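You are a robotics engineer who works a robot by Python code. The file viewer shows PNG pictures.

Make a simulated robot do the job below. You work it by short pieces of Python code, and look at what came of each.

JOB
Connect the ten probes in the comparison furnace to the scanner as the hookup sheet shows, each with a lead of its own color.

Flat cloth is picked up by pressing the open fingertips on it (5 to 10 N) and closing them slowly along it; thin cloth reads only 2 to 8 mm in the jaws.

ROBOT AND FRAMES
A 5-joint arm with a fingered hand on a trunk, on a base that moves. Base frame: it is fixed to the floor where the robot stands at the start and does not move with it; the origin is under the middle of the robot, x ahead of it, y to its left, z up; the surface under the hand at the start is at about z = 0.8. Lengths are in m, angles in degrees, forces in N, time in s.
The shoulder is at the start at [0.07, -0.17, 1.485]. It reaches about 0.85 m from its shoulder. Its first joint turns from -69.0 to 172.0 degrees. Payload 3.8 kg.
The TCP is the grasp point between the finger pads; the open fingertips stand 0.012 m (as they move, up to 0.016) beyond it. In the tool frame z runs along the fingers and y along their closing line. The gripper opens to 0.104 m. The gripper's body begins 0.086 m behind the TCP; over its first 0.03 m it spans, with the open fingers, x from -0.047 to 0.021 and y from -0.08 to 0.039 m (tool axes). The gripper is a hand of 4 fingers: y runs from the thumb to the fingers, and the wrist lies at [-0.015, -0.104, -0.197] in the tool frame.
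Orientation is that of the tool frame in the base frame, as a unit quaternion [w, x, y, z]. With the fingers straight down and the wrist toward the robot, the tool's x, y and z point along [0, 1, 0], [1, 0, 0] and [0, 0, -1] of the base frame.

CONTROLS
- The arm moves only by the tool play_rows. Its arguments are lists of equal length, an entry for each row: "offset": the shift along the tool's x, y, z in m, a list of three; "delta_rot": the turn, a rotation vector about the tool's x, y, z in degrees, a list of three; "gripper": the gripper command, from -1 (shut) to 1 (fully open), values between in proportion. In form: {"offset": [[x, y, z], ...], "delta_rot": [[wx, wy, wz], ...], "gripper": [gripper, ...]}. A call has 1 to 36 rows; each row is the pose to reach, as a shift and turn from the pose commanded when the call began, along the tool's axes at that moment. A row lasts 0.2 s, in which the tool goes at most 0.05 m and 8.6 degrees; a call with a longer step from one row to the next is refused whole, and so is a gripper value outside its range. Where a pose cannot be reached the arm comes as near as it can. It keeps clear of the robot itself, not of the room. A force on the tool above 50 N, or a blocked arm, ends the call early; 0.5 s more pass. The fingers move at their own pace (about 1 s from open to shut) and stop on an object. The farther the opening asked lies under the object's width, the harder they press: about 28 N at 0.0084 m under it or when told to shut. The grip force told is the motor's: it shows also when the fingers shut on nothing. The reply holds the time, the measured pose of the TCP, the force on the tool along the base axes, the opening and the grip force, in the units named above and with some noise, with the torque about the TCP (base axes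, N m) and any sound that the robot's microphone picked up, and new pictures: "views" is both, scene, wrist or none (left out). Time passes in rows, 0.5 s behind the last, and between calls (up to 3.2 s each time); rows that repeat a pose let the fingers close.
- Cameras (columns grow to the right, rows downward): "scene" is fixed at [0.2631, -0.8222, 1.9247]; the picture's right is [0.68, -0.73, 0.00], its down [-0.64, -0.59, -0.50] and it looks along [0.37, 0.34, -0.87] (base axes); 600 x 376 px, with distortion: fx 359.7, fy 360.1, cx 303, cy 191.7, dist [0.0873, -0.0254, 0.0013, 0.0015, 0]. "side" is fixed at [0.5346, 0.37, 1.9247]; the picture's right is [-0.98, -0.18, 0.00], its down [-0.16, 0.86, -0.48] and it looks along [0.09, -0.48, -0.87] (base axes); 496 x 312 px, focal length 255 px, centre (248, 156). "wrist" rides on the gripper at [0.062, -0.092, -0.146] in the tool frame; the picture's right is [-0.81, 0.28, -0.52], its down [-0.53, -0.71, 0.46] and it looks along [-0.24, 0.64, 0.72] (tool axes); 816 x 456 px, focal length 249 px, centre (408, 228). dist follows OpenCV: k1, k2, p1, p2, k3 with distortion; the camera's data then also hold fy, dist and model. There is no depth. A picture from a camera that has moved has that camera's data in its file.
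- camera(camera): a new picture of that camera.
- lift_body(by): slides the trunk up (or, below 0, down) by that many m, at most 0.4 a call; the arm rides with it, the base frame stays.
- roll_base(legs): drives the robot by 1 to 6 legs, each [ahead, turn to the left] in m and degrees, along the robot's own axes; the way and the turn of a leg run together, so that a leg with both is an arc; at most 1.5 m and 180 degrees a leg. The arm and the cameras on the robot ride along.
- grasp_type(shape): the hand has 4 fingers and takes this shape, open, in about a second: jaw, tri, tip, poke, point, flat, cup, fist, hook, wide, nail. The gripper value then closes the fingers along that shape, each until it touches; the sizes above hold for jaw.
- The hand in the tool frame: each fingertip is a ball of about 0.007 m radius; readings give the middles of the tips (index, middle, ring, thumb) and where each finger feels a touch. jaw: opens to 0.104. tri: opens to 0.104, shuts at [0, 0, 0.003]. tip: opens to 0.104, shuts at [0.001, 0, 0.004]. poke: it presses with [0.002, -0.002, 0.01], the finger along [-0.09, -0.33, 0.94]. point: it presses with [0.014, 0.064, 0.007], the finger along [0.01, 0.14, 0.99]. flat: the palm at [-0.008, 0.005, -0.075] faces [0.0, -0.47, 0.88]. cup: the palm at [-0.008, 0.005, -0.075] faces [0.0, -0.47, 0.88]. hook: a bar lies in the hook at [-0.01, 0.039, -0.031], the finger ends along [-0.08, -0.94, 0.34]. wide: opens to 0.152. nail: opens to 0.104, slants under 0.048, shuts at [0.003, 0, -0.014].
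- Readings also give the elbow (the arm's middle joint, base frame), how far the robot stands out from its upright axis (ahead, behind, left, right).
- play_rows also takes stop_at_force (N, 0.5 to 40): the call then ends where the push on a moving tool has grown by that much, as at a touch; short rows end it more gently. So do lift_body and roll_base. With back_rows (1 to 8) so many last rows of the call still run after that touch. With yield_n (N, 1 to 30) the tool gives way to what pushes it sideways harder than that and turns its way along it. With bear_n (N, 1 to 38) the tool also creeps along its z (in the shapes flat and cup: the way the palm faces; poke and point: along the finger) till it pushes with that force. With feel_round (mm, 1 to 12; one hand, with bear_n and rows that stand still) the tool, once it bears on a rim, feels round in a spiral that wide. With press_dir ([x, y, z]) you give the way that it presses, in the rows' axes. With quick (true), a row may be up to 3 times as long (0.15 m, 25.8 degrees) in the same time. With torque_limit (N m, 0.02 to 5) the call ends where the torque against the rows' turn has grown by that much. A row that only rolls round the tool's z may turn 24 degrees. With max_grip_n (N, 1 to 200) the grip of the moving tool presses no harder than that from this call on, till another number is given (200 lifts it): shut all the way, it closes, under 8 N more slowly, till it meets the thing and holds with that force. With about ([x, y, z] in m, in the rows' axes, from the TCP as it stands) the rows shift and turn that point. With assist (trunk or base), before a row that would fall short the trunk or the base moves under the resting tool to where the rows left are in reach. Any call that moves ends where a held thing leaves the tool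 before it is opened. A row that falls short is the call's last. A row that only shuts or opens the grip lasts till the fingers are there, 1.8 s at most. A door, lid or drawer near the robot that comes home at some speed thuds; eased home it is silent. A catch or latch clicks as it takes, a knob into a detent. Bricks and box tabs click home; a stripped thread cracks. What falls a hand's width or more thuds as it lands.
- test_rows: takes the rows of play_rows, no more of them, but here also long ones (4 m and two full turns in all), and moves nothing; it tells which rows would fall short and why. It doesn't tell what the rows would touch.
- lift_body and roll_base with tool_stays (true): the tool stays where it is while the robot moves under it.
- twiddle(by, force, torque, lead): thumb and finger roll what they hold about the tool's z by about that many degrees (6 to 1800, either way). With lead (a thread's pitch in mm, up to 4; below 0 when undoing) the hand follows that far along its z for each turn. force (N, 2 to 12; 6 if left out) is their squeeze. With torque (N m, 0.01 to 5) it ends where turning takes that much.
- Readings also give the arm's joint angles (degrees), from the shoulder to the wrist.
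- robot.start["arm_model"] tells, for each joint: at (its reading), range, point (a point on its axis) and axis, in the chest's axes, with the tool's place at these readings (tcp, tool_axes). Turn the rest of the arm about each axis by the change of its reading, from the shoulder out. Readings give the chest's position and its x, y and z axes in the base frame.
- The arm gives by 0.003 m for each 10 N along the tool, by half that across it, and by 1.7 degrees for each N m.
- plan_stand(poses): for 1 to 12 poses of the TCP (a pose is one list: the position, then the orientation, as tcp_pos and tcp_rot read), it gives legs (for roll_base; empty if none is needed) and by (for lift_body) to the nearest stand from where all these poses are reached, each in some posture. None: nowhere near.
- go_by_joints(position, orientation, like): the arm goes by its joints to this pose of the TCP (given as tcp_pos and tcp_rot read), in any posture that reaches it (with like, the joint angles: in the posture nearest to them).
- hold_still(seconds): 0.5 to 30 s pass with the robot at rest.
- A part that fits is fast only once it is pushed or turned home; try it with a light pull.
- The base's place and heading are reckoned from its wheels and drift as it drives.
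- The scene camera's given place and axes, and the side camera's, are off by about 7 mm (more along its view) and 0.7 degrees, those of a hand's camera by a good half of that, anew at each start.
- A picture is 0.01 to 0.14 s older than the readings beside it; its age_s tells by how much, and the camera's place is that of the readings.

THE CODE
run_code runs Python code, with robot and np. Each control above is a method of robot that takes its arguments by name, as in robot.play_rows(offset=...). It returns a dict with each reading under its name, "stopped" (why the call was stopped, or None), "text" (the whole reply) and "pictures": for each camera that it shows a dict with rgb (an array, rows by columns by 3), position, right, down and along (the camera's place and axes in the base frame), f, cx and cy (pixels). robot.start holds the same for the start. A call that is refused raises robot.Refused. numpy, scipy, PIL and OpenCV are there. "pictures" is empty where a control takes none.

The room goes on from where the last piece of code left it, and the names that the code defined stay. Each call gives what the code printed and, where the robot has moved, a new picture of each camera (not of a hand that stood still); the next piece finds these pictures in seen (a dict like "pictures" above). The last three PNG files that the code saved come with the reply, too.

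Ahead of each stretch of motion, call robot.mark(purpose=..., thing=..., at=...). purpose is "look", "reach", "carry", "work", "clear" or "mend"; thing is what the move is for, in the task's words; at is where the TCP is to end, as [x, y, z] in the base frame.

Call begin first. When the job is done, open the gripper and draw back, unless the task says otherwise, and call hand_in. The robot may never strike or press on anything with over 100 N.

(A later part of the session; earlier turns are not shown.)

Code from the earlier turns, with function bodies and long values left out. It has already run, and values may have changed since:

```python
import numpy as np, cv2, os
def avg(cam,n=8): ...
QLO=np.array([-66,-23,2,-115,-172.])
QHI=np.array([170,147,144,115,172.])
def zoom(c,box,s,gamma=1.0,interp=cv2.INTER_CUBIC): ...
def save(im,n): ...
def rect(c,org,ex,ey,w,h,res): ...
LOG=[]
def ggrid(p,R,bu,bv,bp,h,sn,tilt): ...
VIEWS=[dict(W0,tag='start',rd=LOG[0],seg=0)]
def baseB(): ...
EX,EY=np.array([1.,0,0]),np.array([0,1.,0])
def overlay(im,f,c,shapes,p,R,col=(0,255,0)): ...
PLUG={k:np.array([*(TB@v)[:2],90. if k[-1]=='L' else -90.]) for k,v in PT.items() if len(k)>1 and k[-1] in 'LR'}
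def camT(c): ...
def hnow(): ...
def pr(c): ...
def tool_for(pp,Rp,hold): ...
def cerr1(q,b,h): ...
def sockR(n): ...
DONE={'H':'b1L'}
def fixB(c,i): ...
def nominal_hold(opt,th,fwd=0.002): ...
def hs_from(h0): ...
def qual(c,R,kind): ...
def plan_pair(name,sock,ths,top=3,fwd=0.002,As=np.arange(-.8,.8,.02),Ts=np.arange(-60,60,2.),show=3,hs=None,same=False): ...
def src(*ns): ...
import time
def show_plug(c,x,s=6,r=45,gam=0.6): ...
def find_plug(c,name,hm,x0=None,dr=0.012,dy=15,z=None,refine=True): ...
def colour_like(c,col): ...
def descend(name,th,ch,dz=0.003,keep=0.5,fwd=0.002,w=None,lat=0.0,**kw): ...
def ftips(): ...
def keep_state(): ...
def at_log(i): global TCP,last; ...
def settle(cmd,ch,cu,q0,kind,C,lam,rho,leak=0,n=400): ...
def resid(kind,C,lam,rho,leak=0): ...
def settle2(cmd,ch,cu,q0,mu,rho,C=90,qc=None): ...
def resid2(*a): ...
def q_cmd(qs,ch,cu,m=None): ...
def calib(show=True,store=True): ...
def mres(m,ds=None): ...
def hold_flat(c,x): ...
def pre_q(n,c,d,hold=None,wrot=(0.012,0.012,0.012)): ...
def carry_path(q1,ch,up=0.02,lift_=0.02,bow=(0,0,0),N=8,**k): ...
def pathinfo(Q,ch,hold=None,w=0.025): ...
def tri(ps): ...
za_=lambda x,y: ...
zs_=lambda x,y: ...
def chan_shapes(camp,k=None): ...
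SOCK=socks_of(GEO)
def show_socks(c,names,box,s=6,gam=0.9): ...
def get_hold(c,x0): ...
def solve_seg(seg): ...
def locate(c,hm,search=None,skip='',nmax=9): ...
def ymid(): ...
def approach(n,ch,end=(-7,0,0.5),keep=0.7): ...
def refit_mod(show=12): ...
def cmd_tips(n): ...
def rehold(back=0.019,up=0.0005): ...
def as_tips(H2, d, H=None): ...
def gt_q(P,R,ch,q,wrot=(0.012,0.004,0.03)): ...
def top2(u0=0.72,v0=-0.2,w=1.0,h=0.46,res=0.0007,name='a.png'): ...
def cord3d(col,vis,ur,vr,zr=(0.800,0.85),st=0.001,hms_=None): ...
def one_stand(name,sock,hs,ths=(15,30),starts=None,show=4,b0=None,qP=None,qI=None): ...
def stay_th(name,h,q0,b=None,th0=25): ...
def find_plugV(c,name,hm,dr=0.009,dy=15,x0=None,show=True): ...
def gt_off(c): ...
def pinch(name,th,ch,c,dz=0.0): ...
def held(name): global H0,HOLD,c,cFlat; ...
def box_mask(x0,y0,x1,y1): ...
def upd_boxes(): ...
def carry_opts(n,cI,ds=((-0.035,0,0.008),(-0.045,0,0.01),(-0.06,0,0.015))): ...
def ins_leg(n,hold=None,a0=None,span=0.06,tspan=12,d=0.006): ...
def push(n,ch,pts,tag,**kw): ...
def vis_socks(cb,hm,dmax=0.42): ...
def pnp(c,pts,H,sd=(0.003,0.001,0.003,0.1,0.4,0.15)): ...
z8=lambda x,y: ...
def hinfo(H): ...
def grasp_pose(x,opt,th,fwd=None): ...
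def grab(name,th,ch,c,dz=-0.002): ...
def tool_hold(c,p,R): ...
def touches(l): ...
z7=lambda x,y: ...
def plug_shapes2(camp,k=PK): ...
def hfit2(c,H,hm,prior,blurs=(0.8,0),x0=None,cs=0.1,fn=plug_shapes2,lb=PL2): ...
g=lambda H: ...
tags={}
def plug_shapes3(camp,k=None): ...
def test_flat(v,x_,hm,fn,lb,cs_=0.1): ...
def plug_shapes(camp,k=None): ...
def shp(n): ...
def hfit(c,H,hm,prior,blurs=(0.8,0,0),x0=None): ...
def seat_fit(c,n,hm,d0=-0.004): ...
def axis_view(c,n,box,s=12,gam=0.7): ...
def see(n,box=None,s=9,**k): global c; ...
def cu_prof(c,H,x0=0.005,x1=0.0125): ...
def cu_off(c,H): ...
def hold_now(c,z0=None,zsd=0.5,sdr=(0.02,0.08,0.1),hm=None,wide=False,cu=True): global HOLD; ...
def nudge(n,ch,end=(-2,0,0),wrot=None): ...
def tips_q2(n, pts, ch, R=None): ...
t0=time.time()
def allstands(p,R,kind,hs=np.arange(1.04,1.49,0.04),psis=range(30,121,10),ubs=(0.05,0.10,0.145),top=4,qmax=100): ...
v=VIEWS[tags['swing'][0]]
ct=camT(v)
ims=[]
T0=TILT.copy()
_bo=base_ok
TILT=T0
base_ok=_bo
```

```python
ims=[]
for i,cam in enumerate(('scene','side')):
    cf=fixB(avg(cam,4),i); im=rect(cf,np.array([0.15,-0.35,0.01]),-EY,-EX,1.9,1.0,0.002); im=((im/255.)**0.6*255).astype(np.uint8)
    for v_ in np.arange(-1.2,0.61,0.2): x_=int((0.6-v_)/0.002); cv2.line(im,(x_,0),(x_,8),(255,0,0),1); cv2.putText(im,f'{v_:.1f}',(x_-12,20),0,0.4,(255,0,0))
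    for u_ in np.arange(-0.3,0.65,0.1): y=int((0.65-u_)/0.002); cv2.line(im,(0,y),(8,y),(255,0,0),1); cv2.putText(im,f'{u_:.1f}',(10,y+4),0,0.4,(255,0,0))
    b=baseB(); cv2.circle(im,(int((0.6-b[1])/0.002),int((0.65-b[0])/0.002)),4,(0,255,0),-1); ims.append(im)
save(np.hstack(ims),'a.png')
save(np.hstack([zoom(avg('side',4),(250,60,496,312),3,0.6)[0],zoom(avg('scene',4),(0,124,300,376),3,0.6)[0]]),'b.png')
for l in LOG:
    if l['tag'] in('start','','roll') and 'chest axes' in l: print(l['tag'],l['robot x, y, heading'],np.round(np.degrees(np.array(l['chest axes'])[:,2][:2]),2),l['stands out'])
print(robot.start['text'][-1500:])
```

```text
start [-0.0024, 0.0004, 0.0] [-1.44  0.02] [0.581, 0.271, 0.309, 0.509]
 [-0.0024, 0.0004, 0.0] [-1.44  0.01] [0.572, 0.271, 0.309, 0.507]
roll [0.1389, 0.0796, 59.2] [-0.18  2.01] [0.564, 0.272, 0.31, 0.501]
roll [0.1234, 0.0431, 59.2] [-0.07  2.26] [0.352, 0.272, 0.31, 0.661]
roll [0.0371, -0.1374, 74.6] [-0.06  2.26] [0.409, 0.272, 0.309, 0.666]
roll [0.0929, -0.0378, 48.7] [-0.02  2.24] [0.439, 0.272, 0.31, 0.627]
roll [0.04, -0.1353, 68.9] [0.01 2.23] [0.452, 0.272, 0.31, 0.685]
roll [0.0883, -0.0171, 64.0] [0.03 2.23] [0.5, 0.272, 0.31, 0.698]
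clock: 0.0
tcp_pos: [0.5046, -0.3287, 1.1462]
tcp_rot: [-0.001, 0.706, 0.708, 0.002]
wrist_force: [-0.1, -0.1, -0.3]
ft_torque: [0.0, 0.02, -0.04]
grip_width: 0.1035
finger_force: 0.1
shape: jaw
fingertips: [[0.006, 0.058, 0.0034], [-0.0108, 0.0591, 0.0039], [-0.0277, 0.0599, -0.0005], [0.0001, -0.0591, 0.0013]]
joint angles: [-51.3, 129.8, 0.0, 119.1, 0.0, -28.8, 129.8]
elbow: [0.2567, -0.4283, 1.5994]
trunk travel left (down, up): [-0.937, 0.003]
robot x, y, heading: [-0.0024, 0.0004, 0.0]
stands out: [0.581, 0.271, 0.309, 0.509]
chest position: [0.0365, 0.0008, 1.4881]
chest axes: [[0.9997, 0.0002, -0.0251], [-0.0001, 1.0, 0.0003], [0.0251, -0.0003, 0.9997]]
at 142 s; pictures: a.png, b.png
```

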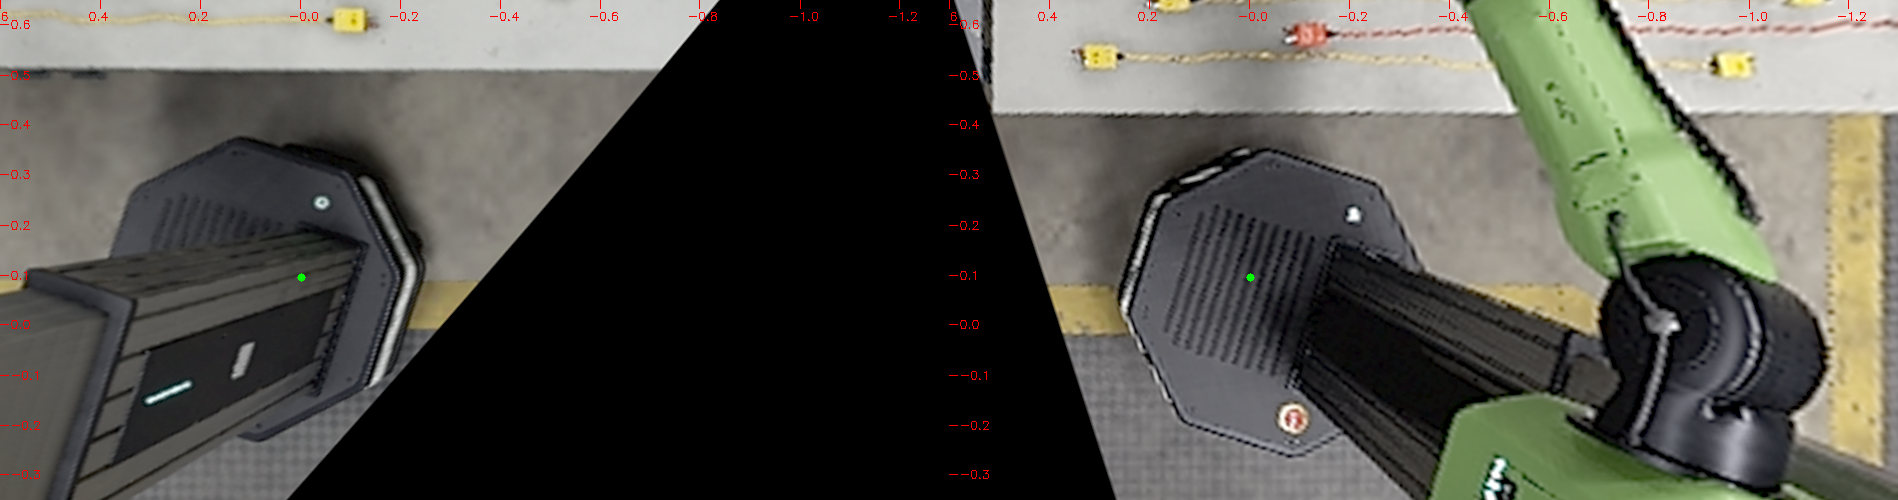

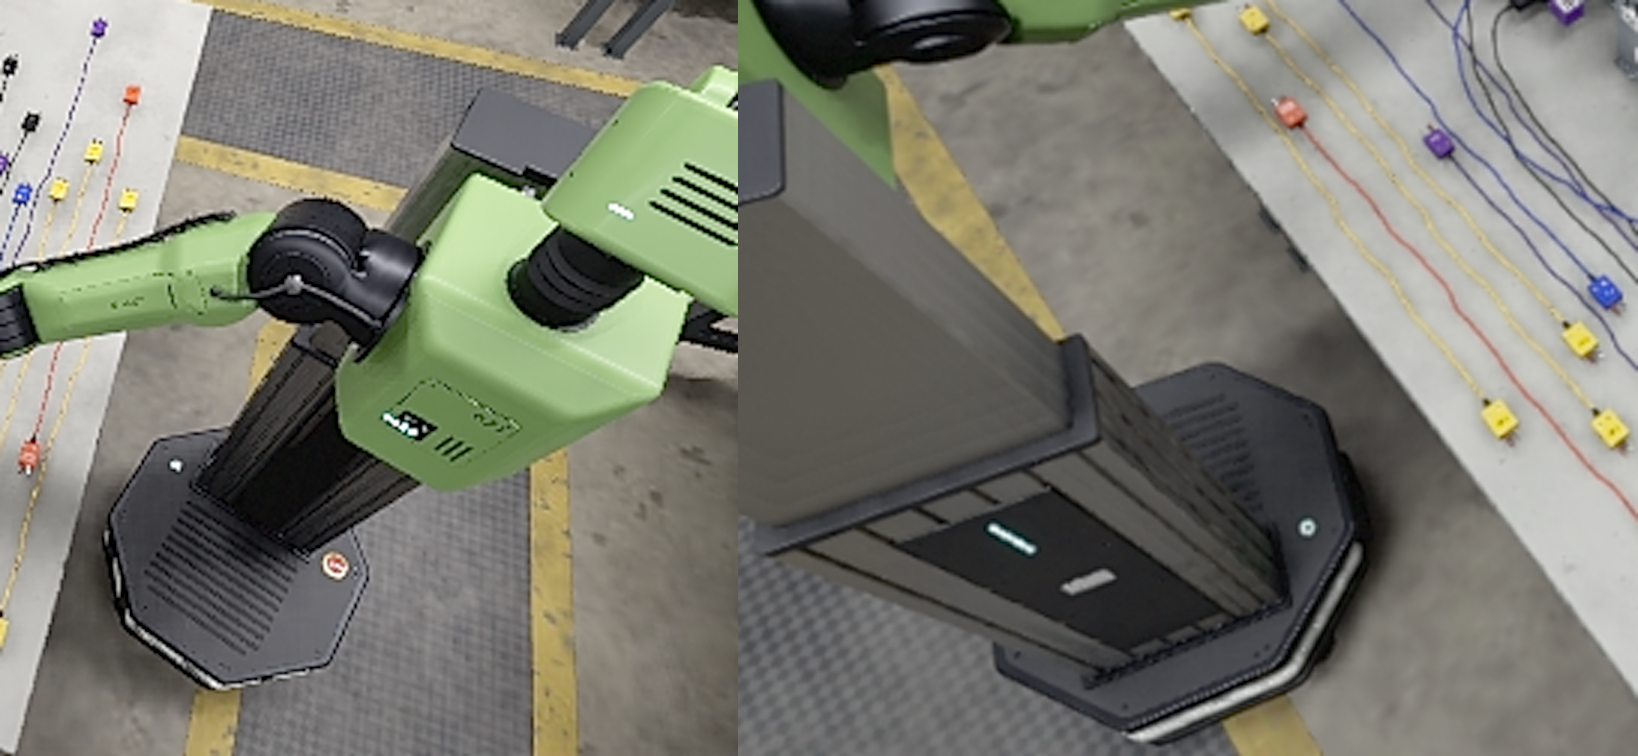

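```python
def base_ok(b):
    s,c_=np.sin(np.radians(b[2])),np.cos(np.radians(b[2]))
    if b[0]<0.04 or b[0]>0.225 or b[0]-0.28*s>0.02 or b[0]+0.28*s<0.16: return False
    return b[1]+0.28*c_>-0.62 and b[1]-0.22*s+0.145*c_>-0.70
for th in(30,36,42):
  for n in('6','10','5'):
    print('--- theta',th,n); allstands(*tool_for(SOCK[n]-[0.006,0,0],sockR(n),nominal_hold('R',th)),'ins',top=3,ubs=(0.15,0.19,0.22),psis=range(30,111,5),hs=np.arange(1.0,1.45,0.04))
```

```text
--- theta 30 6
602 stands
a 0.000 t 0.0 h 1.080 b [ 0.22  -0.495 65.   ] q [-44. 137.  96. -10.  94.] k [ 0.5  1.  -1.2] ax [0.9 0.1 0.5] s 0.18 gap 18 qc 1.2 tot 1.2
a 0.000 t 0.0 h 1.120 b [ 0.22  -0.511 70.   ] q [-47. 129.  96. -14.  90.] k [ 0.5  1.  -1.5] ax [ 0.9 -0.   0.4] s 0.17 gap 19 qc 1.1 tot 1.3
a 0.000 t 0.0 h 1.080 b [ 0.22  -0.426 60.   ] q [-41. 133. 103. -11.  87.] k [-0.5 -1.5  1.5] ax [-0.9  0.1 -0.4] s 0.19 gap 11 qc 1.4 tot 1.4
--- theta 30 10
600 stands
a 0.000 t 0.0 h 1.040 b [ 0.22  -0.595 55.   ] q [-37. 138. 103.  -6.  89.] k [-0.6 -1.7  1.3] ax [-0.9 -0.  -0.5] s 0.19 gap 8 qc 2.2 tot 2.2
a 0.000 t 0.0 h 1.040 b [ 0.19  -0.582 55.   ] q [-37. 135.  98.  -1.  86.] k [-0.9 -1.8  1.3] ax [-0.9 -0.1 -0.5] s 0.19 gap 11 qc 2.4 tot 2.4
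a 0.000 t 0.0 h 1.080 b [ 0.22  -0.563 55.   ] q [-38. 130. 106. -10.  81.] k [ 0.7  2.2 -1.8] ax [ 0.9 -0.2  0.3] s 0.19 gap 7 qc 2.4 tot 2.4
--- theta 30 5
594 stands
a 0.000 t 0.0 h 1.160 b [ 0.22  -0.581 60.   ] q [-41. 129. 105. -13.  83.] k [-0.5 -1.8  1.8] ax [-0.9  0.2 -0.3] s 0.18 gap 10 qc 1.8 tot 1.8
a 0.000 t 0.0 h 1.120 b [ 0.22  -0.554 55.   ] q [-37. 135. 105.  -9.  85.] k [-0.6 -1.9  1.5] ax [-0.9  0.1 -0.4] s 0.19 gap 7 qc 1.9 tot 1.9
a 0.000 t 0.0 h 1.160 b [ 0.19 -0.57 60.  ] q [-41. 126.  99.  -8.  80.] k [-0.9 -2.   1.9] ax [-0.9  0.2 -0.3] s 0.19 gap 13 qc 2.7 tot 2.7
--- theta 36 6
567 stands
a 0.000 t 0.0 h 1.120 b [ 0.22  -0.502 70.   ] q [-46. 127. 101. -23.  84.] k [ 0.3  0.8 -1.4] ax [ 0.9 -0.2  0.4] s 0.15 gap 17 qc 0.8 tot 0.8
a 0.000 t 0.0 h 1.080 b [ 0.22  -0.495 65.   ] q [-45. 138. 100. -19.  91.] k [ 0.4  0.6 -1.1] ax [ 0.8 -0.   0.5] s 0.16 gap 18 qc 1.0 tot 1.0
a 0.000 t 0.0 h 1.080 b [ 0.22  -0.419 60.   ] q [-40. 132. 107. -20.  82.] k [-0.4 -1.2  1.5] ax [-0.9  0.2 -0.4] s 0.16 gap 10 qc 1.1 tot 1.1
--- theta 36 10
569 stands
a 0.000 t 0.0 h 1.040 b [ 0.22  -0.592 55.   ] q [-36. 138. 108. -15.  85.] k [-0.5 -1.4  1.3] ax [-0.9  0.1 -0.5] s 0.18 gap 8 qc 1.6 tot 1.6
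a 0.000 t 0.0 h 1.040 b [ 0.19 -0.58 55.  ] q [-36. 134. 103. -10.  81.] k [-0.7 -1.6  1.4] ax [-0.9  0.1 -0.4] s 0.19 gap 10 qc 1.8 tot 1.8
a 0.000 t 0.0 h 1.080 b [ 0.22  -0.554 55.   ] q [-37. 127. 111. -19.  75.] k [-0.5 -2.   1.9] ax [-0.9  0.4 -0.2] s 0.17 gap 5 qc 2.2 tot 2.2
--- theta 36 5
549 stands
a 0.000 t 0.0 h 1.120 b [ 0.22  -0.548 55.   ] q [-37. 133. 110. -18.  80.] k [-0.5 -1.6  1.5] ax [-0.9  0.3 -0.3] s 0.17 gap 6 qc 1.5 tot 1.5
a 0.000 t 0.0 h 1.160 b [ 0.22 -0.57 60.  ] q [-40. 126. 110. -22.  76.] k [-0.4 -1.6  1.8] ax [-0.9  0.4 -0.2] s 0.16 gap 7 qc 1.6 tot 1.6
a 0.000 t 0.0 h 1.080 b [ 0.19  -0.573 55.   ] q [-36. 139. 101.  -8.  86.] k [-0.6 -1.3  1.1] ax [-0.9  0.  -0.5] s 0.19 gap 11 qc 2.2 tot 2.2
--- theta 42 6
572 stands
a 0.000 t 0.0 h 1.080 b [ 0.22  -0.479 65.   ] q [-44. 135. 106. -29.  85.] k [ 0.3  0.4 -1.1] ax [ 0.8 -0.2  0.5] s 0.14 gap 17 qc 0.5 tot 0.5
a 0.000 t 0.0 h 1.120 b [ 0.22  -0.476 70.   ] q [-43. 120. 107. -33.  73.] k [ 0.2  0.8 -1.5] ax [ 0.8 -0.5  0.3] s 0.12 gap 12 qc 0.9 tot 0.9
a 0.000 t 0.0 h 1.080 b [ 0.19  -0.462 65.   ] q [-42. 129. 102. -24.  78.] k [ 0.4  0.8 -1.3] ax [ 0.9 -0.3  0.4] s 0.15 gap 16 qc 0.9 tot 0.9
--- theta 42 10
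568 stands
a 0.000 t 0.0 h 1.040 b [ 0.22  -0.581 55.   ] q [-35. 135. 113. -24.  78.] k [-0.4 -1.2  1.3] ax [-0.9  0.3 -0.4] s 0.15 gap 6 qc 1.0 tot 1.0
a 0.000 t 0.0 h 1.040 b [ 0.19 -0.57 55.  ] q [-35. 131. 107. -19.  75.] k [-0.6 -1.4  1.4] ax [-0.9  0.4 -0.4] s 0.17 gap 8 qc 1.6 tot 1.6
a 0.000 t 0.0 h 1.000 b [ 0.15  -0.587 55.   ] q [-35. 136.  96.  -8.  79.] k [-0.8 -1.2  1.1] ax [-0.8  0.1 -0.5] s 0.18 gap 14 qc 1.8 tot 1.8
--- theta 42 5
544 stands
a 0.000 t 0.0 h 1.080 b [ 0.19  -0.566 55.   ] q [-35. 137. 106. -17.  80.] k [-0.5 -1.1  1.2] ax [-0.8  0.2 -0.5] s 0.17 gap 10 qc 1.3 tot 1.3
a 0.000 t 0.0 h 1.360 b [ 0.22  -0.526 70.   ] q [-27.  62.  99. -24.  13.] k [ 0.6  1.6 -0.5] ax [-0.8  0.6  0. ] s 0.14 gap 15 qc 1.5 tot 1.5
a 0.000 t 0.0 h 1.120 b [ 0.22  -0.534 55.   ] q [-35. 129. 115. -26.  72.] k [-0.3 -1.5  1.6] ax [-0.8  0.5 -0.2] s 0.15 gap 3 qc 1.5 tot 1.5
at 142 s; pictures: none, as the robot has not moved
```

```python
import time
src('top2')
top2(v0=-0.28,w=1.1)
```

```text
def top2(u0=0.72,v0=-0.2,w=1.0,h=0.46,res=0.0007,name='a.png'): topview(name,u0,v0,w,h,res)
at 142 s; pictures: a.png
```

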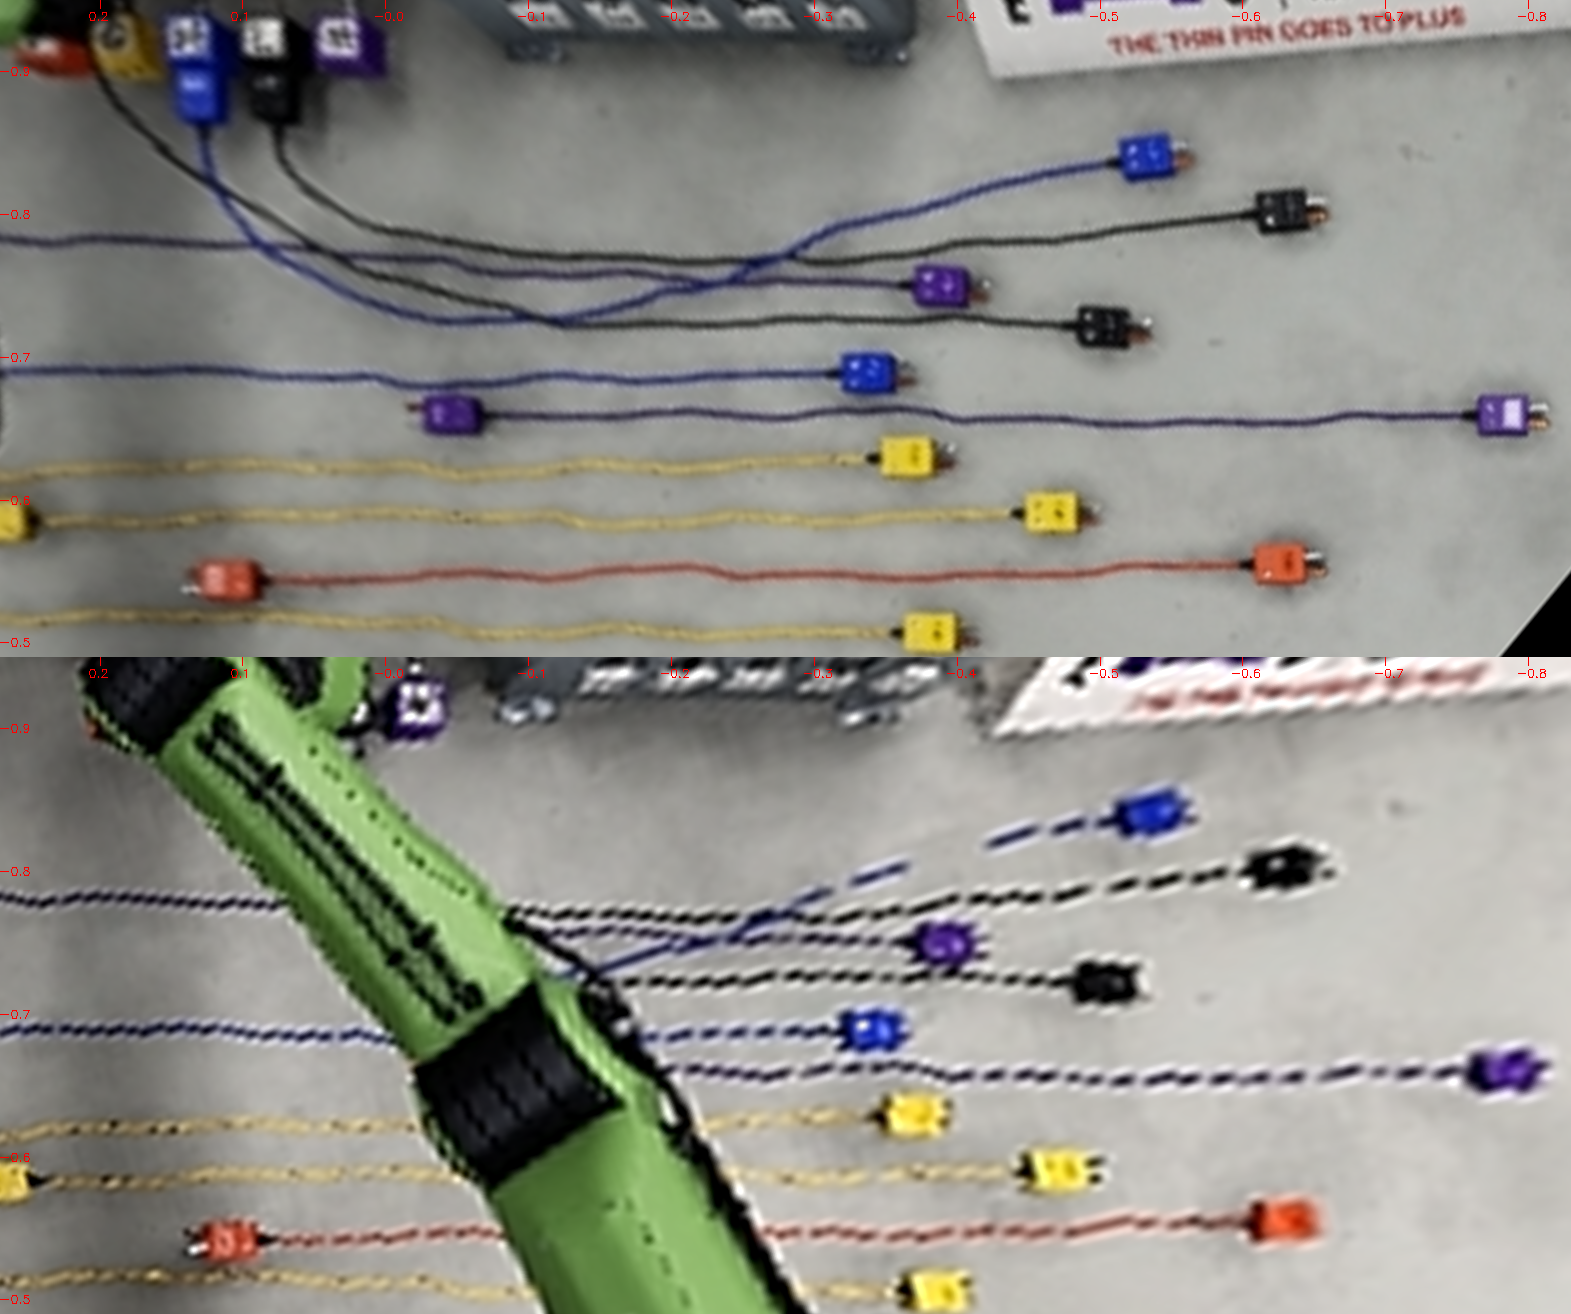

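```python
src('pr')
t0=time.time()
for th in (0,15,30,45):
    print('L grip th',th)
    o=allstands(*grasp_pose(PLUG['b2R'],'L',th),'pick',hs=np.arange(1.08,1.49,0.08),psis=range(30,131,20),ubs=(0.06,0.2),top=3,qmax=170)
print(time.time()-t0)
```

```text
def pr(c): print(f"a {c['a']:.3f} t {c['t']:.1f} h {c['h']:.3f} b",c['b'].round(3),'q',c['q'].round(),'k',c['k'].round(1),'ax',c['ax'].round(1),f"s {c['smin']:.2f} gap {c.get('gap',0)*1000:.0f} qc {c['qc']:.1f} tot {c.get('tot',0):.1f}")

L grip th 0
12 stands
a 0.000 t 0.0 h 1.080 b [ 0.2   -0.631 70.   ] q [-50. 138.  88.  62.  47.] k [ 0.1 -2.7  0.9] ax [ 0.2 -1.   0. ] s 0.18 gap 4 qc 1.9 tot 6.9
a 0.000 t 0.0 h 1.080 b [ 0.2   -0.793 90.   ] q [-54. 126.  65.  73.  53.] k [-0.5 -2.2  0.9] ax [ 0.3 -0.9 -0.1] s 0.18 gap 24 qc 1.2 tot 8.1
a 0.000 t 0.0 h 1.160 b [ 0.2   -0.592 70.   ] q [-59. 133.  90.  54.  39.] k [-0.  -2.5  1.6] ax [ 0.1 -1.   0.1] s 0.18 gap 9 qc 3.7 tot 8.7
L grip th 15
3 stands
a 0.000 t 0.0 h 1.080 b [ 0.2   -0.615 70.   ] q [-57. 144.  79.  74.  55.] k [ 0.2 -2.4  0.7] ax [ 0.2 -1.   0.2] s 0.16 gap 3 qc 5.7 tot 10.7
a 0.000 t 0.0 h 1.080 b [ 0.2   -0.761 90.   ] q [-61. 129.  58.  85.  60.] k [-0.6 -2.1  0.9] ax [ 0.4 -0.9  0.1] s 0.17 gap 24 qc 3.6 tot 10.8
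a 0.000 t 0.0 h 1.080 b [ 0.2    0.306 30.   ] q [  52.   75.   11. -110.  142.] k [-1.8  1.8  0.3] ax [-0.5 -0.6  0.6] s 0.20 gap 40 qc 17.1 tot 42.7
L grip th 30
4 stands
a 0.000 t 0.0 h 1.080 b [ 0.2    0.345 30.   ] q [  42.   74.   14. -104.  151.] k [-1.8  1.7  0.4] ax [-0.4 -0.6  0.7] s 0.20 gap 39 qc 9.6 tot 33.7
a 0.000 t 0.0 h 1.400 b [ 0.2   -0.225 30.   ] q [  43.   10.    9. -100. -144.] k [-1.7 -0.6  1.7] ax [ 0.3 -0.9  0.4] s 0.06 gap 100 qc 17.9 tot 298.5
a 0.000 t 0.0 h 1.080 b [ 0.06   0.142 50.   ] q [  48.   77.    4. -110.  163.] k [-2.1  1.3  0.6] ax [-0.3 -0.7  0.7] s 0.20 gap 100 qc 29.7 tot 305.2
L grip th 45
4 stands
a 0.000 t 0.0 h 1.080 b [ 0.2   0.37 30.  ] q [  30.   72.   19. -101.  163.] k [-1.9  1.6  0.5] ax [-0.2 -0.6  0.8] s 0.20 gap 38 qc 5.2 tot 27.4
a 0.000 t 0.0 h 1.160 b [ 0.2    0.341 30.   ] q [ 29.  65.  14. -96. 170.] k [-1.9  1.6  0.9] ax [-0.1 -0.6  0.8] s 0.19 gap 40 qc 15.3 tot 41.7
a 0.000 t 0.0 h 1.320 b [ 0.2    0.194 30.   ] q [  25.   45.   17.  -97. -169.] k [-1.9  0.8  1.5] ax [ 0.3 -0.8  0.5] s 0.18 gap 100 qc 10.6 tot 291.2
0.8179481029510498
at 142 s; pictures: none, as the robot has not moved
```

```python
t0=time.time()
for opt in 'LR':
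  for th in (0,12,24,36,48):
    print(opt,'grip th',th)
    o=allstands(*tool_for(SOCK['6']-[0.004,0,0],sockR('6'),nominal_hold(opt,th)),'ins',hs=np.arange(1.0,1.49,0.04),psis=range(30,131,10),ubs=(0.06,0.14,0.2),top=3,qmax=170)
print(time.time()-t0)
```

```text
L grip th 0
96 stands
a 0.000 t 0.0 h 1.360 b [ 0.2   -0.279 70.   ] q [  36.   36.   32. -103.  136.] k [-1.4 -1.2  0.8] ax [ 1.  -0.1  0.1] s 0.16 gap 21 qc 2.5 tot 3.0
a 0.000 t 0.0 h 1.280 b [ 0.14   0.003 50.   ] q [  30.   45.   51. -107.  114.] k [-1.4 -0.8  0.4] ax [ 0.9 -0.3  0.2] s 0.17 gap 18 qc 3.9 tot 4.0
a 0.000 t 0.0 h 1.320 b [ 0.14  -0.117 60.   ] q [  33.   43.   39. -103.  123.] k [-1.6 -1.   0.6] ax [ 0.9 -0.3  0.2] s 0.16 gap 20 qc 3.6 tot 4.0
L grip th 12
140 stands
a 0.000 t 0.0 h 1.320 b [ 0.14  -0.238 70.   ] q [  28.   43.   44. -104.  139.] k [-1.2 -1.2  0.6] ax [1.  0.  0.2] s 0.16 gap 20 qc 1.9 tot 2.1
a 0.000 t 0.0 h 1.360 b [ 0.2   -0.363 80.   ] q [  32.   39.   34. -101.  149.] k [-1.1 -1.4  0.8] ax [1.  0.1 0.2] s 0.16 gap 22 qc 2.0 tot 2.8
a 0.000 t 0.0 h 1.320 b [ 0.2   -0.381 80.   ] q [  33.   40.   41. -109.  148.] k [-1.  -1.4  0.5] ax [1.  0.1 0.1] s 0.16 gap 18 qc 3.2 tot 3.2
L grip th 24
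173 stands
a 0.000 t 0.0 h 1.320 b [ 0.14 -0.32 80.  ] q [  23.   45.   45. -101.  154.] k [-1.  -1.4  0.7] ax [0.9 0.2 0.3] s 0.17 gap 20 qc 1.7 tot 2.0
a 0.000 t 0.0 h 1.280 b [ 0.14  -0.336 80.   ] q [  24.   47.   51. -108.  152.] k [-0.9 -1.4  0.5] ax [0.9 0.2 0.3] s 0.17 gap 16 qc 2.7 tot 2.7
a 0.000 t 0.0 h 1.240 b [ 0.06 -0.07 60.  ] q [ 23.  52.  56. -98. 134.] k [-1.3 -1.1  0.5] ax [ 0.9 -0.   0.4] s 0.17 gap 19 qc 2.7 tot 2.9
L grip th 36
168 stands
a 0.000 t 0.0 h 1.240 b [ 0.14   0.021 50.   ] q [   0.   53.   88. -103.  151.] k [-0.5 -1.2  0.7] ax [0.9 0.4 0.3] s 0.18 gap 21 qc 0.9 tot 1.4
a 0.000 t 0.0 h 1.280 b [ 0.2    0.031 50.   ] q [ -11.   51.   97. -105.  160.] k [-0.2 -1.1  0.9] ax [0.8 0.5 0.2] s 0.18 gap 21 qc 0.8 tot 1.5
a 0.000 t 0.0 h 1.280 b [ 0.14  -0.074 60.   ] q [  -1.   50.   82. -104.  159.] k [ 0.4  1.2 -0.8] ax [-0.9 -0.5 -0.2] s 0.17 gap 22 qc 0.8 tot 1.7
L grip th 48
172 stands
a 0.000 t 0.0 h 1.200 b [ 0.14   0.164 40.   ] q [ -9.  62.  92. -90. 159.] k [-0.7 -1.   0.9] ax [0.8 0.5 0.4] s 0.17 gap 13 qc 1.5 tot 1.5
a 0.000 t 0.0 h 1.160 b [ 0.14   0.133 40.   ] q [ -4.  62.  98. -98. 155.] k [-0.7 -1.2  0.8] ax [0.8 0.4 0.5] s 0.18 gap 12 qc 1.8 tot 1.8
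a 0.000 t 0.0 h 1.200 b [ 0.06  -0.041 60.   ] q [ -0.  60.  77. -97. 162.] k [ 0.8  1.2 -0.8] ax [-0.8 -0.4 -0.5] s 0.18 gap 12 qc 2.0 tot 2.0
R grip th 0
185 stands
a 0.000 t 0.0 h 1.240 b [  0.2    -0.316 120.   ] q [ 142.  129.   39. -106. -114.] k [ 2.  -0.8 -0.3] ax [0.8 0.6 0.3] s 0.18 gap 21 qc 7.8 tot 8.6
a 0.000 t 0.0 h 1.000 b [ 0.2   -0.391 60.   ] q [-38. 132.  72.  46. 104.] k [-1.6 -2.   0.6] ax [-0.4 -0.8 -0.4] s 0.19 gap 18 qc 8.7 tot 8.8
a 0.000 t 0.0 h 1.000 b [ 0.2   -0.271 50.   ] q [-36. 132.  76.  49.  97.] k [-1.8 -1.9  0.5] ax [-0.4 -0.8 -0.4] s 0.18 gap 15 qc 10.0 tot 10.0
R grip th 12
312 stands
a 0.000 t 0.0 h 1.280 b [  0.2   -0.29 120.  ] q [ 152.  133.   51. -104. -128.] k [ 1.3 -1.1 -0.4] ax [1.  0.2 0.2] s 0.17 gap 20 qc 2.5 tot 2.9
a 0.000 t 0.0 h 1.320 b [  0.2    -0.179 110.   ] q [ 150.  135.   41. -101. -137.] k [ 1.4 -1.2 -0.6] ax [1.  0.1 0.2] s 0.16 gap 20 qc 2.6 tot 3.0
a 0.000 t 0.0 h 1.280 b [  0.2    -0.163 110.   ] q [ 149.  134.   47. -108. -136.] k [ 1.3 -1.3 -0.4] ax [1.  0.1 0.2] s 0.17 gap 17 qc 3.5 tot 3.5
R grip th 24
411 stands
a 0.000 t 0.0 h 1.320 b [  0.2    -0.076 100.   ] q [ 157.  135.   49. -105. -154.] k [ 0.9 -1.4 -0.6] ax [ 1.  -0.2  0.2] s 0.17 gap 20 qc 1.5 tot 1.8
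a 0.000 t 0.0 h 1.040 b [ 0.2   -0.446 60.   ] q [-40. 138.  90.   6.  95.] k [-0.8 -1.6  1.1] ax [-0.8 -0.3 -0.5] s 0.19 gap 15 qc 2.6 tot 2.6
a 0.000 t 0.0 h 1.240 b [  0.14   -0.209 110.   ] q [ 154.  127.   52. -103. -139.] k [ 1.3 -1.3 -0.4] ax [0.9 0.1 0.4] s 0.17 gap 17 qc 2.8 tot 2.8
R grip th 36
430 stands
a 0.000 t 0.0 h 1.120 b [ 0.2   -0.492 70.   ] q [-45. 124.  97. -19.  81.] k [ 0.5  1.  -1.6] ax [ 0.9 -0.3  0.4] s 0.16 gap 18 qc 1.2 tot 1.2
a 0.000 t 0.0 h 1.080 b [ 0.2   -0.411 60.   ] q [-40. 129. 103. -16.  79.] k [-0.6 -1.4  1.6] ax [-0.9  0.3 -0.4] s 0.17 gap 12 qc 1.5 tot 1.5
a 0.000 t 0.0 h 1.040 b [ 0.2   -0.457 60.   ] q [-41. 140.  98. -11.  90.] k [ 0.5  0.9 -1. ] ax [ 0.8 -0.   0.6] s 0.18 gap 16 qc 2.1 tot 2.1
R grip th 48
381 stands
a 0.000 t 0.0 h 1.040 b [ 0.2   -0.425 60.   ] q [-37. 133. 109. -30.  75.] k [ 0.3  0.7 -1.2] ax [ 0.8 -0.4  0.5] s 0.14 gap 12 qc 0.7 tot 0.7
a 0.000 t 0.0 h 1.240 b [ 0.2   -0.481 80.   ] q [-22.  68.  96. -33.  18.] k [ 0.4  1.4 -0. ] ax [-0.8  0.6 -0.1] s 0.10 gap 15 qc 0.9 tot 0.9
a 0.000 t 0.0 h 1.280 b [ 0.2   -0.484 80.   ] q [-15.  57.  90. -30.   7.] k [0.6 0.9 0.2] ax [-0.7  0.7  0.1] s 0.12 gap 19 qc 0.9 tot 1.1
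18.582680702209473
at 142 s; pictures: none, as the robot has not moved
```

```python
for th in (24,30,36,42):
    print('R grip th',th)
    o=allstands(*grasp_pose(PLUG['b2R'],'R',th),'pick',hs=np.arange(1.0,1.49,0.04),psis=range(30,131,10),ubs=(0.06,0.14,0.2),top=8,qmax=170)
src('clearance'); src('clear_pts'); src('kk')
```

```text
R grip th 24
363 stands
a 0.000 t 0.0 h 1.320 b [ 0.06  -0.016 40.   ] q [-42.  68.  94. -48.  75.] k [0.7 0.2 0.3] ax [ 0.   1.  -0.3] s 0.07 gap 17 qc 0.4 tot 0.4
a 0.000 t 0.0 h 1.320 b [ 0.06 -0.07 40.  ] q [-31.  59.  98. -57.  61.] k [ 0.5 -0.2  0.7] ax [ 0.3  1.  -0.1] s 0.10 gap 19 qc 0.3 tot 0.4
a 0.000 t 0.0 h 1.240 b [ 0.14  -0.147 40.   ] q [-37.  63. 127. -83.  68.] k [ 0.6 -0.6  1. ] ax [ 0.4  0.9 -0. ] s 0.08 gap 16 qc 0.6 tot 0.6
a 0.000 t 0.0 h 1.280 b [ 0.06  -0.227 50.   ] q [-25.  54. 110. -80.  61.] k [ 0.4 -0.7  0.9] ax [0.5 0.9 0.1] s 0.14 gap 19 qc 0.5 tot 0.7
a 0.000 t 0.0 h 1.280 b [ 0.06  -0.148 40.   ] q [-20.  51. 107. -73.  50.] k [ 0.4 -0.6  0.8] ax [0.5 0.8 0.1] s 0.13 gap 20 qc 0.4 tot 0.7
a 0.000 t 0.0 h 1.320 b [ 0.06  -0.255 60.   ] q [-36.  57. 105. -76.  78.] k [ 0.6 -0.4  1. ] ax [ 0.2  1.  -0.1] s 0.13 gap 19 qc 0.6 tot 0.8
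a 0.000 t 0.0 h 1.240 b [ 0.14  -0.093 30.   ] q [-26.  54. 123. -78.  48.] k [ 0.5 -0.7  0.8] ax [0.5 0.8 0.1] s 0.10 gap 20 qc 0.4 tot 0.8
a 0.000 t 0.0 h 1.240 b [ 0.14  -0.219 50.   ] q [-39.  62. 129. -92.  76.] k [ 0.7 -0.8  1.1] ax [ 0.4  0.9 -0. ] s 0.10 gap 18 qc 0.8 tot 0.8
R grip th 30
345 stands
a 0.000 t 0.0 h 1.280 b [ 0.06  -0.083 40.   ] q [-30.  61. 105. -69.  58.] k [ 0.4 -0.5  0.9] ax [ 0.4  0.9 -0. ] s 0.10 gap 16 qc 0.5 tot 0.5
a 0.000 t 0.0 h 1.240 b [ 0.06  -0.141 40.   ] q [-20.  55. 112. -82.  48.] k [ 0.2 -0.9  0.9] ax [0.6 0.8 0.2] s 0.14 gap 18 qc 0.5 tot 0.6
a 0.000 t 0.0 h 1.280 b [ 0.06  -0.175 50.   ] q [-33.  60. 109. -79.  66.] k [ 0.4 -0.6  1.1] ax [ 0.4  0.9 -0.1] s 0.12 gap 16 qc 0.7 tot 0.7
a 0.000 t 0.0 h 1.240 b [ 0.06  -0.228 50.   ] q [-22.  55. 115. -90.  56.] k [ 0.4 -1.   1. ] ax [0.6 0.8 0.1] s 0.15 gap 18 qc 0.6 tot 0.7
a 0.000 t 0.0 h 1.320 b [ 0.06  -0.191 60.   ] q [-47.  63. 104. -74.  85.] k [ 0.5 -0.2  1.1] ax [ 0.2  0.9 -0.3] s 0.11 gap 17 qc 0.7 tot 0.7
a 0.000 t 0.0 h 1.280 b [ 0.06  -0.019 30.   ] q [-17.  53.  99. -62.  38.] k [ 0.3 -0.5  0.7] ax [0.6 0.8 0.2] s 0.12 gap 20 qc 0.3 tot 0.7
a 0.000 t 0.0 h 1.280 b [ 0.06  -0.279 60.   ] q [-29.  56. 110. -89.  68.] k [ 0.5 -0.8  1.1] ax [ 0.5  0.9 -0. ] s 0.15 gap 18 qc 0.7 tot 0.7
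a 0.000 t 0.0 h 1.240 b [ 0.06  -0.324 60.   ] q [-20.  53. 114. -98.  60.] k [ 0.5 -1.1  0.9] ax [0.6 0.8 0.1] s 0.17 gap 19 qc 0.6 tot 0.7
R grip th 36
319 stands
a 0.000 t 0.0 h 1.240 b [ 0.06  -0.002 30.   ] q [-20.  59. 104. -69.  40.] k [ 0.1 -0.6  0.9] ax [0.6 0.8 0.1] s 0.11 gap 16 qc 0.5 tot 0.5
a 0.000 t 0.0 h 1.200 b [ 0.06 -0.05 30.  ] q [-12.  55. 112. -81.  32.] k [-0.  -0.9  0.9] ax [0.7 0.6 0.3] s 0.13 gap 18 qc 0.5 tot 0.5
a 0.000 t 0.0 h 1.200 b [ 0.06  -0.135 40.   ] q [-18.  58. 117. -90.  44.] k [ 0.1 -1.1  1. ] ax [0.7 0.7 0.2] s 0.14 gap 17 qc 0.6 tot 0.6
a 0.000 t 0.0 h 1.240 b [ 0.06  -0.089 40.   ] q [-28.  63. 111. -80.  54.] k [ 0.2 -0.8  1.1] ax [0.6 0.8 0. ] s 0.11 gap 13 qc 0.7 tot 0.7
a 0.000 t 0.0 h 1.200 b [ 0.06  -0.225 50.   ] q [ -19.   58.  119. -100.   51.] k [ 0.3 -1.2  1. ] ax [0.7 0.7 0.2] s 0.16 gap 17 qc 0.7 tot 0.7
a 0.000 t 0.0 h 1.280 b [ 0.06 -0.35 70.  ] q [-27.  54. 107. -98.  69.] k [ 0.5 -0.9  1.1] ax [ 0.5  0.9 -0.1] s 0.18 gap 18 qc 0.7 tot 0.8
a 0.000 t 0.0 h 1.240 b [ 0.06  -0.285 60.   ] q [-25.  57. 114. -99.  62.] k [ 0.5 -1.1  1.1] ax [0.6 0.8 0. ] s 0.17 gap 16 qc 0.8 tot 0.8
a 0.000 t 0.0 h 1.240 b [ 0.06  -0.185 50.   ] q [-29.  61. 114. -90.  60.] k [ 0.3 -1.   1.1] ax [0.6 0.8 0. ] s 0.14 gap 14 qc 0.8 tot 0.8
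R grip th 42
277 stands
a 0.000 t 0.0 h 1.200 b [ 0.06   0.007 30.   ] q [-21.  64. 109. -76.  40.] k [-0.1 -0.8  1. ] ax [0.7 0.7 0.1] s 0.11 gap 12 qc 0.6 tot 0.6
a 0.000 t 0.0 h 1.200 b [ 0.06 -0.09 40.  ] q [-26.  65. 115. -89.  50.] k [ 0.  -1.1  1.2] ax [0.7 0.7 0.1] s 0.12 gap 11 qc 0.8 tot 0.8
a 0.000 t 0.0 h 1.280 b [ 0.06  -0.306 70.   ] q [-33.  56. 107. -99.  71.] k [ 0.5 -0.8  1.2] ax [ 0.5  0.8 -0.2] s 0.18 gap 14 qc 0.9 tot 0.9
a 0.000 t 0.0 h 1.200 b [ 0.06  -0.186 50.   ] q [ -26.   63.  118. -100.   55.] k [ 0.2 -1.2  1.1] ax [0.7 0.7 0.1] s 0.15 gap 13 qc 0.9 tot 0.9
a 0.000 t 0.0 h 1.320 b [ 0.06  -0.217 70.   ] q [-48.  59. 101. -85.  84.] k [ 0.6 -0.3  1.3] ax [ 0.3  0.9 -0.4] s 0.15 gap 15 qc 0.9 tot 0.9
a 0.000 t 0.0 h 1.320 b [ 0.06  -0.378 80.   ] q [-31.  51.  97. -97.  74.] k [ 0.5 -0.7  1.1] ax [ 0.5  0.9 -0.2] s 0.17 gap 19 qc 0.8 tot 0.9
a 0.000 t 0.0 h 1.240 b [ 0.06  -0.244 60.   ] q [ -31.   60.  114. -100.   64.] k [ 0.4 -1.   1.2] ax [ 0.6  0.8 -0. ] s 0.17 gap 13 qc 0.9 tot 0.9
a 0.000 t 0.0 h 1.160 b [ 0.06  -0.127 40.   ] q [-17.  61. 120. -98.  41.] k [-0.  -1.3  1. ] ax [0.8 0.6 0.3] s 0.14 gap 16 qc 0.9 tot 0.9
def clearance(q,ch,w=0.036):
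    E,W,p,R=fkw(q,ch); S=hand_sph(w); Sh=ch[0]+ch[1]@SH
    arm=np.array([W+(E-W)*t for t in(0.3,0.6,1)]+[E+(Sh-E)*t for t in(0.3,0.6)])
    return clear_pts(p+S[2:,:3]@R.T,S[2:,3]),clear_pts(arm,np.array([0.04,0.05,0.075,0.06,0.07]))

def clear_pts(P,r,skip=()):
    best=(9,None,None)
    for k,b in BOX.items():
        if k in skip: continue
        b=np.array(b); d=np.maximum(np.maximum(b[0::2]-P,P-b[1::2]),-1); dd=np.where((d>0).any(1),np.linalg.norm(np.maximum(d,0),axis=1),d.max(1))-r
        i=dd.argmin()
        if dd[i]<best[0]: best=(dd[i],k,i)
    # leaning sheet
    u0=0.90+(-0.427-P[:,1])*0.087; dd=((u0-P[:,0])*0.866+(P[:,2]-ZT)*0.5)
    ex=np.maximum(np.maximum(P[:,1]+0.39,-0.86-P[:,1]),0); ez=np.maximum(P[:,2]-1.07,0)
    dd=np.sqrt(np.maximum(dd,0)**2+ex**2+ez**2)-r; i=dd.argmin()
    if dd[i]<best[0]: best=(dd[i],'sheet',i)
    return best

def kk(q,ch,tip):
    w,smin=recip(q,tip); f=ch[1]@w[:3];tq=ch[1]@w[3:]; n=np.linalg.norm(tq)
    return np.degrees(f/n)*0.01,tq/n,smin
at 142 s; pictures: none, as the robot has not moved
```

```python
import io,contextlib
def quiet(f,*a,**k):
    with contextlib.redirect_stdout(io.StringIO()): return f(*a,**k)
UL=(0.04,0.222)
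def hs_all():
    h0=hnow(); return [h0]+[h for h in np.arange(1.04,1.475,0.04) if abs(h-h0)>0.015]
def hs_from(h0): return [h0]+[h for h in np.arange(1.04,1.475,0.04) if abs(h-h0)>0.015]
for th in (36,40,44,48,52,56):
    o=quiet(allstands,*tool_for(SOCK['6']-[0.004,0,0],sockR('6'),nominal_hold('R',th)),'ins',hs=np.arange(1.04,1.41,0.04),psis=range(40,111,5),ubs=(0.1,0.14,0.18,0.21))
    print('th',th); seen_=set()
    for x in o:
        key=(round(x['h'],2))
        if x['tot']<2.5 and key not in seen_: seen_.add(key); pr(x)
```

```text
th 36
a 0.000 t 0.0 h 1.080 b [ 0.21  -0.487 65.   ] q [-44. 135.  99. -17.  89.] k [ 0.4  0.7 -1.2] ax [ 0.9 -0.1  0.5] s 0.17 gap 18 qc 0.8 tot 0.9
a 0.000 t 0.0 h 1.120 b [ 0.21  -0.496 70.   ] q [-46. 126.  99. -21.  83.] k [ 0.4  0.9 -1.5] ax [ 0.9 -0.2  0.4] s 0.15 gap 18 qc 1.0 tot 1.0
a 0.000 t 0.0 h 1.040 b [ 0.18  -0.445 60.   ] q [-40. 137.  95.  -8.  87.] k [ 0.6  1.  -1.1] ax [ 0.8 -0.   0.5] s 0.18 gap 17 qc 1.5 tot 1.5
a 0.000 t 0.0 h 1.160 b [ 0.21  -0.498 75.   ] q [-45. 113.  99. -24.  74.] k [-0.4 -1.5  2.1] ax [-0.9  0.5 -0.2] s 0.14 gap 16 qc 1.9 tot 1.9
a 0.000 t 0.0 h 1.320 b [ 0.21  -0.366 75.   ] q [-33.  67.  91. -16.  26.] k [ 0.8  1.9 -1. ] ax [-0.9  0.5 -0.1] s 0.16 gap 20 qc 2.0 tot 2.3
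a 0.000 t 0.0 h 1.280 b [ 0.21  -0.438 80.   ] q [-35.  76.  94. -22.  38.] k [ 0.6  2.4 -1.4] ax [-0.9  0.2 -0.4] s 0.14 gap 18 qc 2.3 tot 2.3
th 40
a 0.000 t 0.0 h 1.080 b [ 0.21  -0.479 65.   ] q [-44. 134. 102. -23.  85.] k [ 0.4  0.6 -1.1] ax [ 0.8 -0.2  0.5] s 0.15 gap 17 qc 0.7 tot 0.7
a 0.000 t 0.0 h 1.120 b [ 0.21  -0.482 70.   ] q [-44. 122. 103. -27.  76.] k [ 0.3  0.9 -1.5] ax [ 0.9 -0.4  0.3] s 0.14 gap 15 qc 0.9 tot 0.9
a 0.000 t 0.0 h 1.040 b [ 0.18  -0.441 60.   ] q [-40. 136.  98. -14.  84.] k [ 0.6  0.9 -1.1] ax [ 0.8 -0.1  0.5] s 0.17 gap 16 qc 1.1 tot 1.1
a 0.000 t 0.0 h 1.280 b [ 0.21  -0.447 80.   ] q [-30.  71.  94. -26.  29.] k [ 0.5  1.8 -0.7] ax [-0.9  0.4 -0.2] s 0.13 gap 17 qc 1.3 tot 1.3
a 0.000 t 0.0 h 1.320 b [ 0.21  -0.382 75.   ] q [-28.  62.  91. -20.  17.] k [ 0.7  1.5 -0.5] ax [-0.8  0.6  0. ] s 0.15 gap 19 qc 1.5 tot 1.7
th 44
a 0.000 t 0.0 h 1.080 b [ 0.21  -0.462 65.   ] q [-42. 129. 107. -30.  78.] k [ 0.3  0.6 -1.2] ax [ 0.8 -0.3  0.4] s 0.13 gap 14 qc 0.7 tot 0.7
a 0.000 t 0.0 h 1.280 b [ 0.21  -0.462 80.   ] q [-23.  64.  94. -29.  18.] k [ 0.5  1.3 -0.1] ax [-0.8  0.6 -0.1] s 0.12 gap 17 qc 0.9 tot 0.9
a 0.000 t 0.0 h 1.040 b [ 0.18  -0.432 60.   ] q [-39. 134. 102. -20.  79.] k [ 0.5  0.8 -1.2] ax [ 0.8 -0.3  0.5] s 0.16 gap 15 qc 1.0 tot 1.0
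a 0.000 t 0.0 h 1.120 b [ 0.21  -0.462 70.   ] q [-41. 115. 107. -33.  67.] k [-0.2 -1.1  1.7] ax [-0.8  0.6 -0.1] s 0.12 gap 10 qc 1.2 tot 1.2
a 0.000 t 0.0 h 1.240 b [ 0.21 -0.47 80.  ] q [-29.  75.  99. -32.  30.] k [-0.3 -2.   0.6] ax [ 0.9 -0.3  0.4] s 0.11 gap 14 qc 1.2 tot 1.2
a 0.000 t 0.0 h 1.320 b [ 0.21  -0.406 75.   ] q [-21.  55.  90. -23.   7.] k [ 0.6  1.1 -0.1] ax [-0.7  0.7  0.2] s 0.14 gap 20 qc 1.2 tot 1.6
th 48
a 0.000 t 0.0 h 1.040 b [ 0.21  -0.431 60.   ] q [-38. 135. 111. -32.  77.] k [ 0.3  0.5 -1.1] ax [ 0.8 -0.3  0.5] s 0.13 gap 12 qc 0.6 tot 0.6
a 0.000 t 0.0 h 1.240 b [ 0.21  -0.484 80.   ] q [-21.  66.  98. -35.  17.] k [0.4 1.3 0. ] ax [-0.8  0.6 -0.1] s 0.10 gap 14 qc 0.8 tot 0.8
a 0.000 t 0.0 h 1.080 b [ 0.21  -0.436 65.   ] q [-38. 122. 112. -36.  67.] k [ 0.2  0.8 -1.4] ax [ 0.8 -0.5  0.3] s 0.12 gap 9 qc 0.8 tot 0.8
a 0.000 t 0.0 h 1.120 b [ 0.21  -0.504 75.   ] q [-41. 113. 106. -38.  65.] k [ 0.1  0.8 -1.5] ax [ 0.8 -0.6  0.2] s 0.10 gap 12 qc 0.9 tot 0.9
a 0.000 t 0.0 h 1.280 b [ 0.21  -0.491 80.   ] q [-14.  56.  91. -31.   5.] k [0.5 0.8 0.2] ax [-0.7  0.7  0.2] s 0.12 gap 19 qc 0.9 tot 1.0
a 0.000 t 0.0 h 1.200 b [ 0.21  -0.488 80.   ] q [-27.  79. 102. -38.  31.] k [-0.2 -2.1  0.6] ax [ 0.8 -0.2  0.5] s 0.09 gap 10 qc 1.5 tot 1.5
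a 0.000 t 0.0 h 1.320 b [ 0.21  -0.382 70.   ] q [-16.  49.  91. -23.  -6.] k [0.7 0.8 0. ] ax [-0.6  0.8  0.3] s 0.14 gap 20 qc 1.4 tot 1.6
th 52
a 0.000 t 0.0 h 1.080 b [ 0.21 -0.48 70.  ] q [-39. 121. 110. -41.  67.] k [ 0.2  0.4 -1.2] ax [ 0.8 -0.5  0.4] s 0.10 gap 12 qc 0.6 tot 0.6
a 0.000 t 0.0 h 1.200 b [ 0.21  -0.501 80.   ] q [-19.  69. 102. -41.  16.] k [0.3 1.2 0.2] ax [-0.8  0.6 -0.2] s 0.08 gap 10 qc 0.7 tot 0.7
a 0.000 t 0.0 h 1.040 b [ 0.18  -0.477 65.   ] q [-41. 132. 103. -32.  75.] k [ 0.4  0.3 -1. ] ax [ 0.8 -0.3  0.6] s 0.13 gap 18 qc 0.6 tot 0.7
a 0.000 t 0.0 h 1.240 b [ 0.21  -0.464 75.   ] q [-13.  56.  99. -36.  -1.] k [0.5 0.8 0.3] ax [-0.6  0.7  0.2] s 0.11 gap 14 qc 0.9 tot 0.9
a 0.000 t 0.0 h 1.280 b [ 0.21 -0.42 70.  ] q [-11.  47.  95. -30. -11.] k [0.6 0.6 0.2] ax [-0.5  0.8  0.4] s 0.13 gap 18 qc 1.2 tot 1.2
a 0.000 t 0.0 h 1.320 b [ 0.21  -0.357 65.   ] q [-13.  43.  91. -21. -17.] k [0.7 0.6 0.1] ax [-0.4  0.8  0.5] s 0.15 gap 19 qc 1.5 tot 1.7
a 0.000 t 0.0 h 1.160 b [ 0.21  -0.456 75.   ] q [-26.  82. 109. -42.  28.] k [-0.1 -2.4  0.6] ax [ 0.7 -0.1  0.7] s 0.08 gap 4 qc 2.1 tot 2.1
th 56
a 0.000 t 0.0 h 1.080 b [ 0.21  -0.518 75.   ] q [-39. 117. 109. -46.  63.] k [ 0.1  0.2 -1.1] ax [ 0.8 -0.5  0.4] s 0.08 gap 13 qc 0.4 tot 0.4
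a 0.000 t 0.0 h 1.040 b [ 0.21 -0.45 65.  ] q [-37. 126. 114. -44.  66.] k [ 0.2  0.3 -1.1] ax [ 0.8 -0.5  0.4] s 0.10 gap 11 qc 0.5 tot 0.5
a 0.000 t 0.0 h 1.160 b [ 0.21  -0.467 75.   ] q [-17.  70. 109. -45.  11.] k [-0.3 -1.3 -0.3] ax [ 0.8 -0.6  0.2] s 0.08 gap 5 qc 0.7 tot 0.7
a 0.000 t 0.0 h 1.200 b [ 0.21  -0.487 75.   ] q [ -8.  55. 102. -42.  -6.] k [0.5 0.6 0.5] ax [-0.6  0.8  0.3] s 0.10 gap 13 qc 0.9 tot 0.9
a 0.000 t 0.0 h 1.240 b [ 0.18  -0.489 75.   ] q [ -4.  50.  90. -32. -12.] k [0.6 0.5 0.4] ax [-0.5  0.8  0.4] s 0.12 gap 18 qc 1.0 tot 1.1
a 0.000 t 0.0 h 1.280 b [ 0.21  -0.409 65.   ] q [ -5.  38.  94. -29. -26.] k [0.7 0.3 0.3] ax [-0.3  0.7  0.6] s 0.14 gap 19 qc 1.3 tot 1.4
a 0.000 t 0.0 h 1.320 b [ 0.21  -0.327 60.   ] q [-11.  38.  91. -18. -27.] k [0.7 0.5 0. ] ax [-0.3  0.7  0.6] s 0.15 gap 19 qc 1.6 tot 1.7
at 142 s; pictures: none, as the robot has not moved
```

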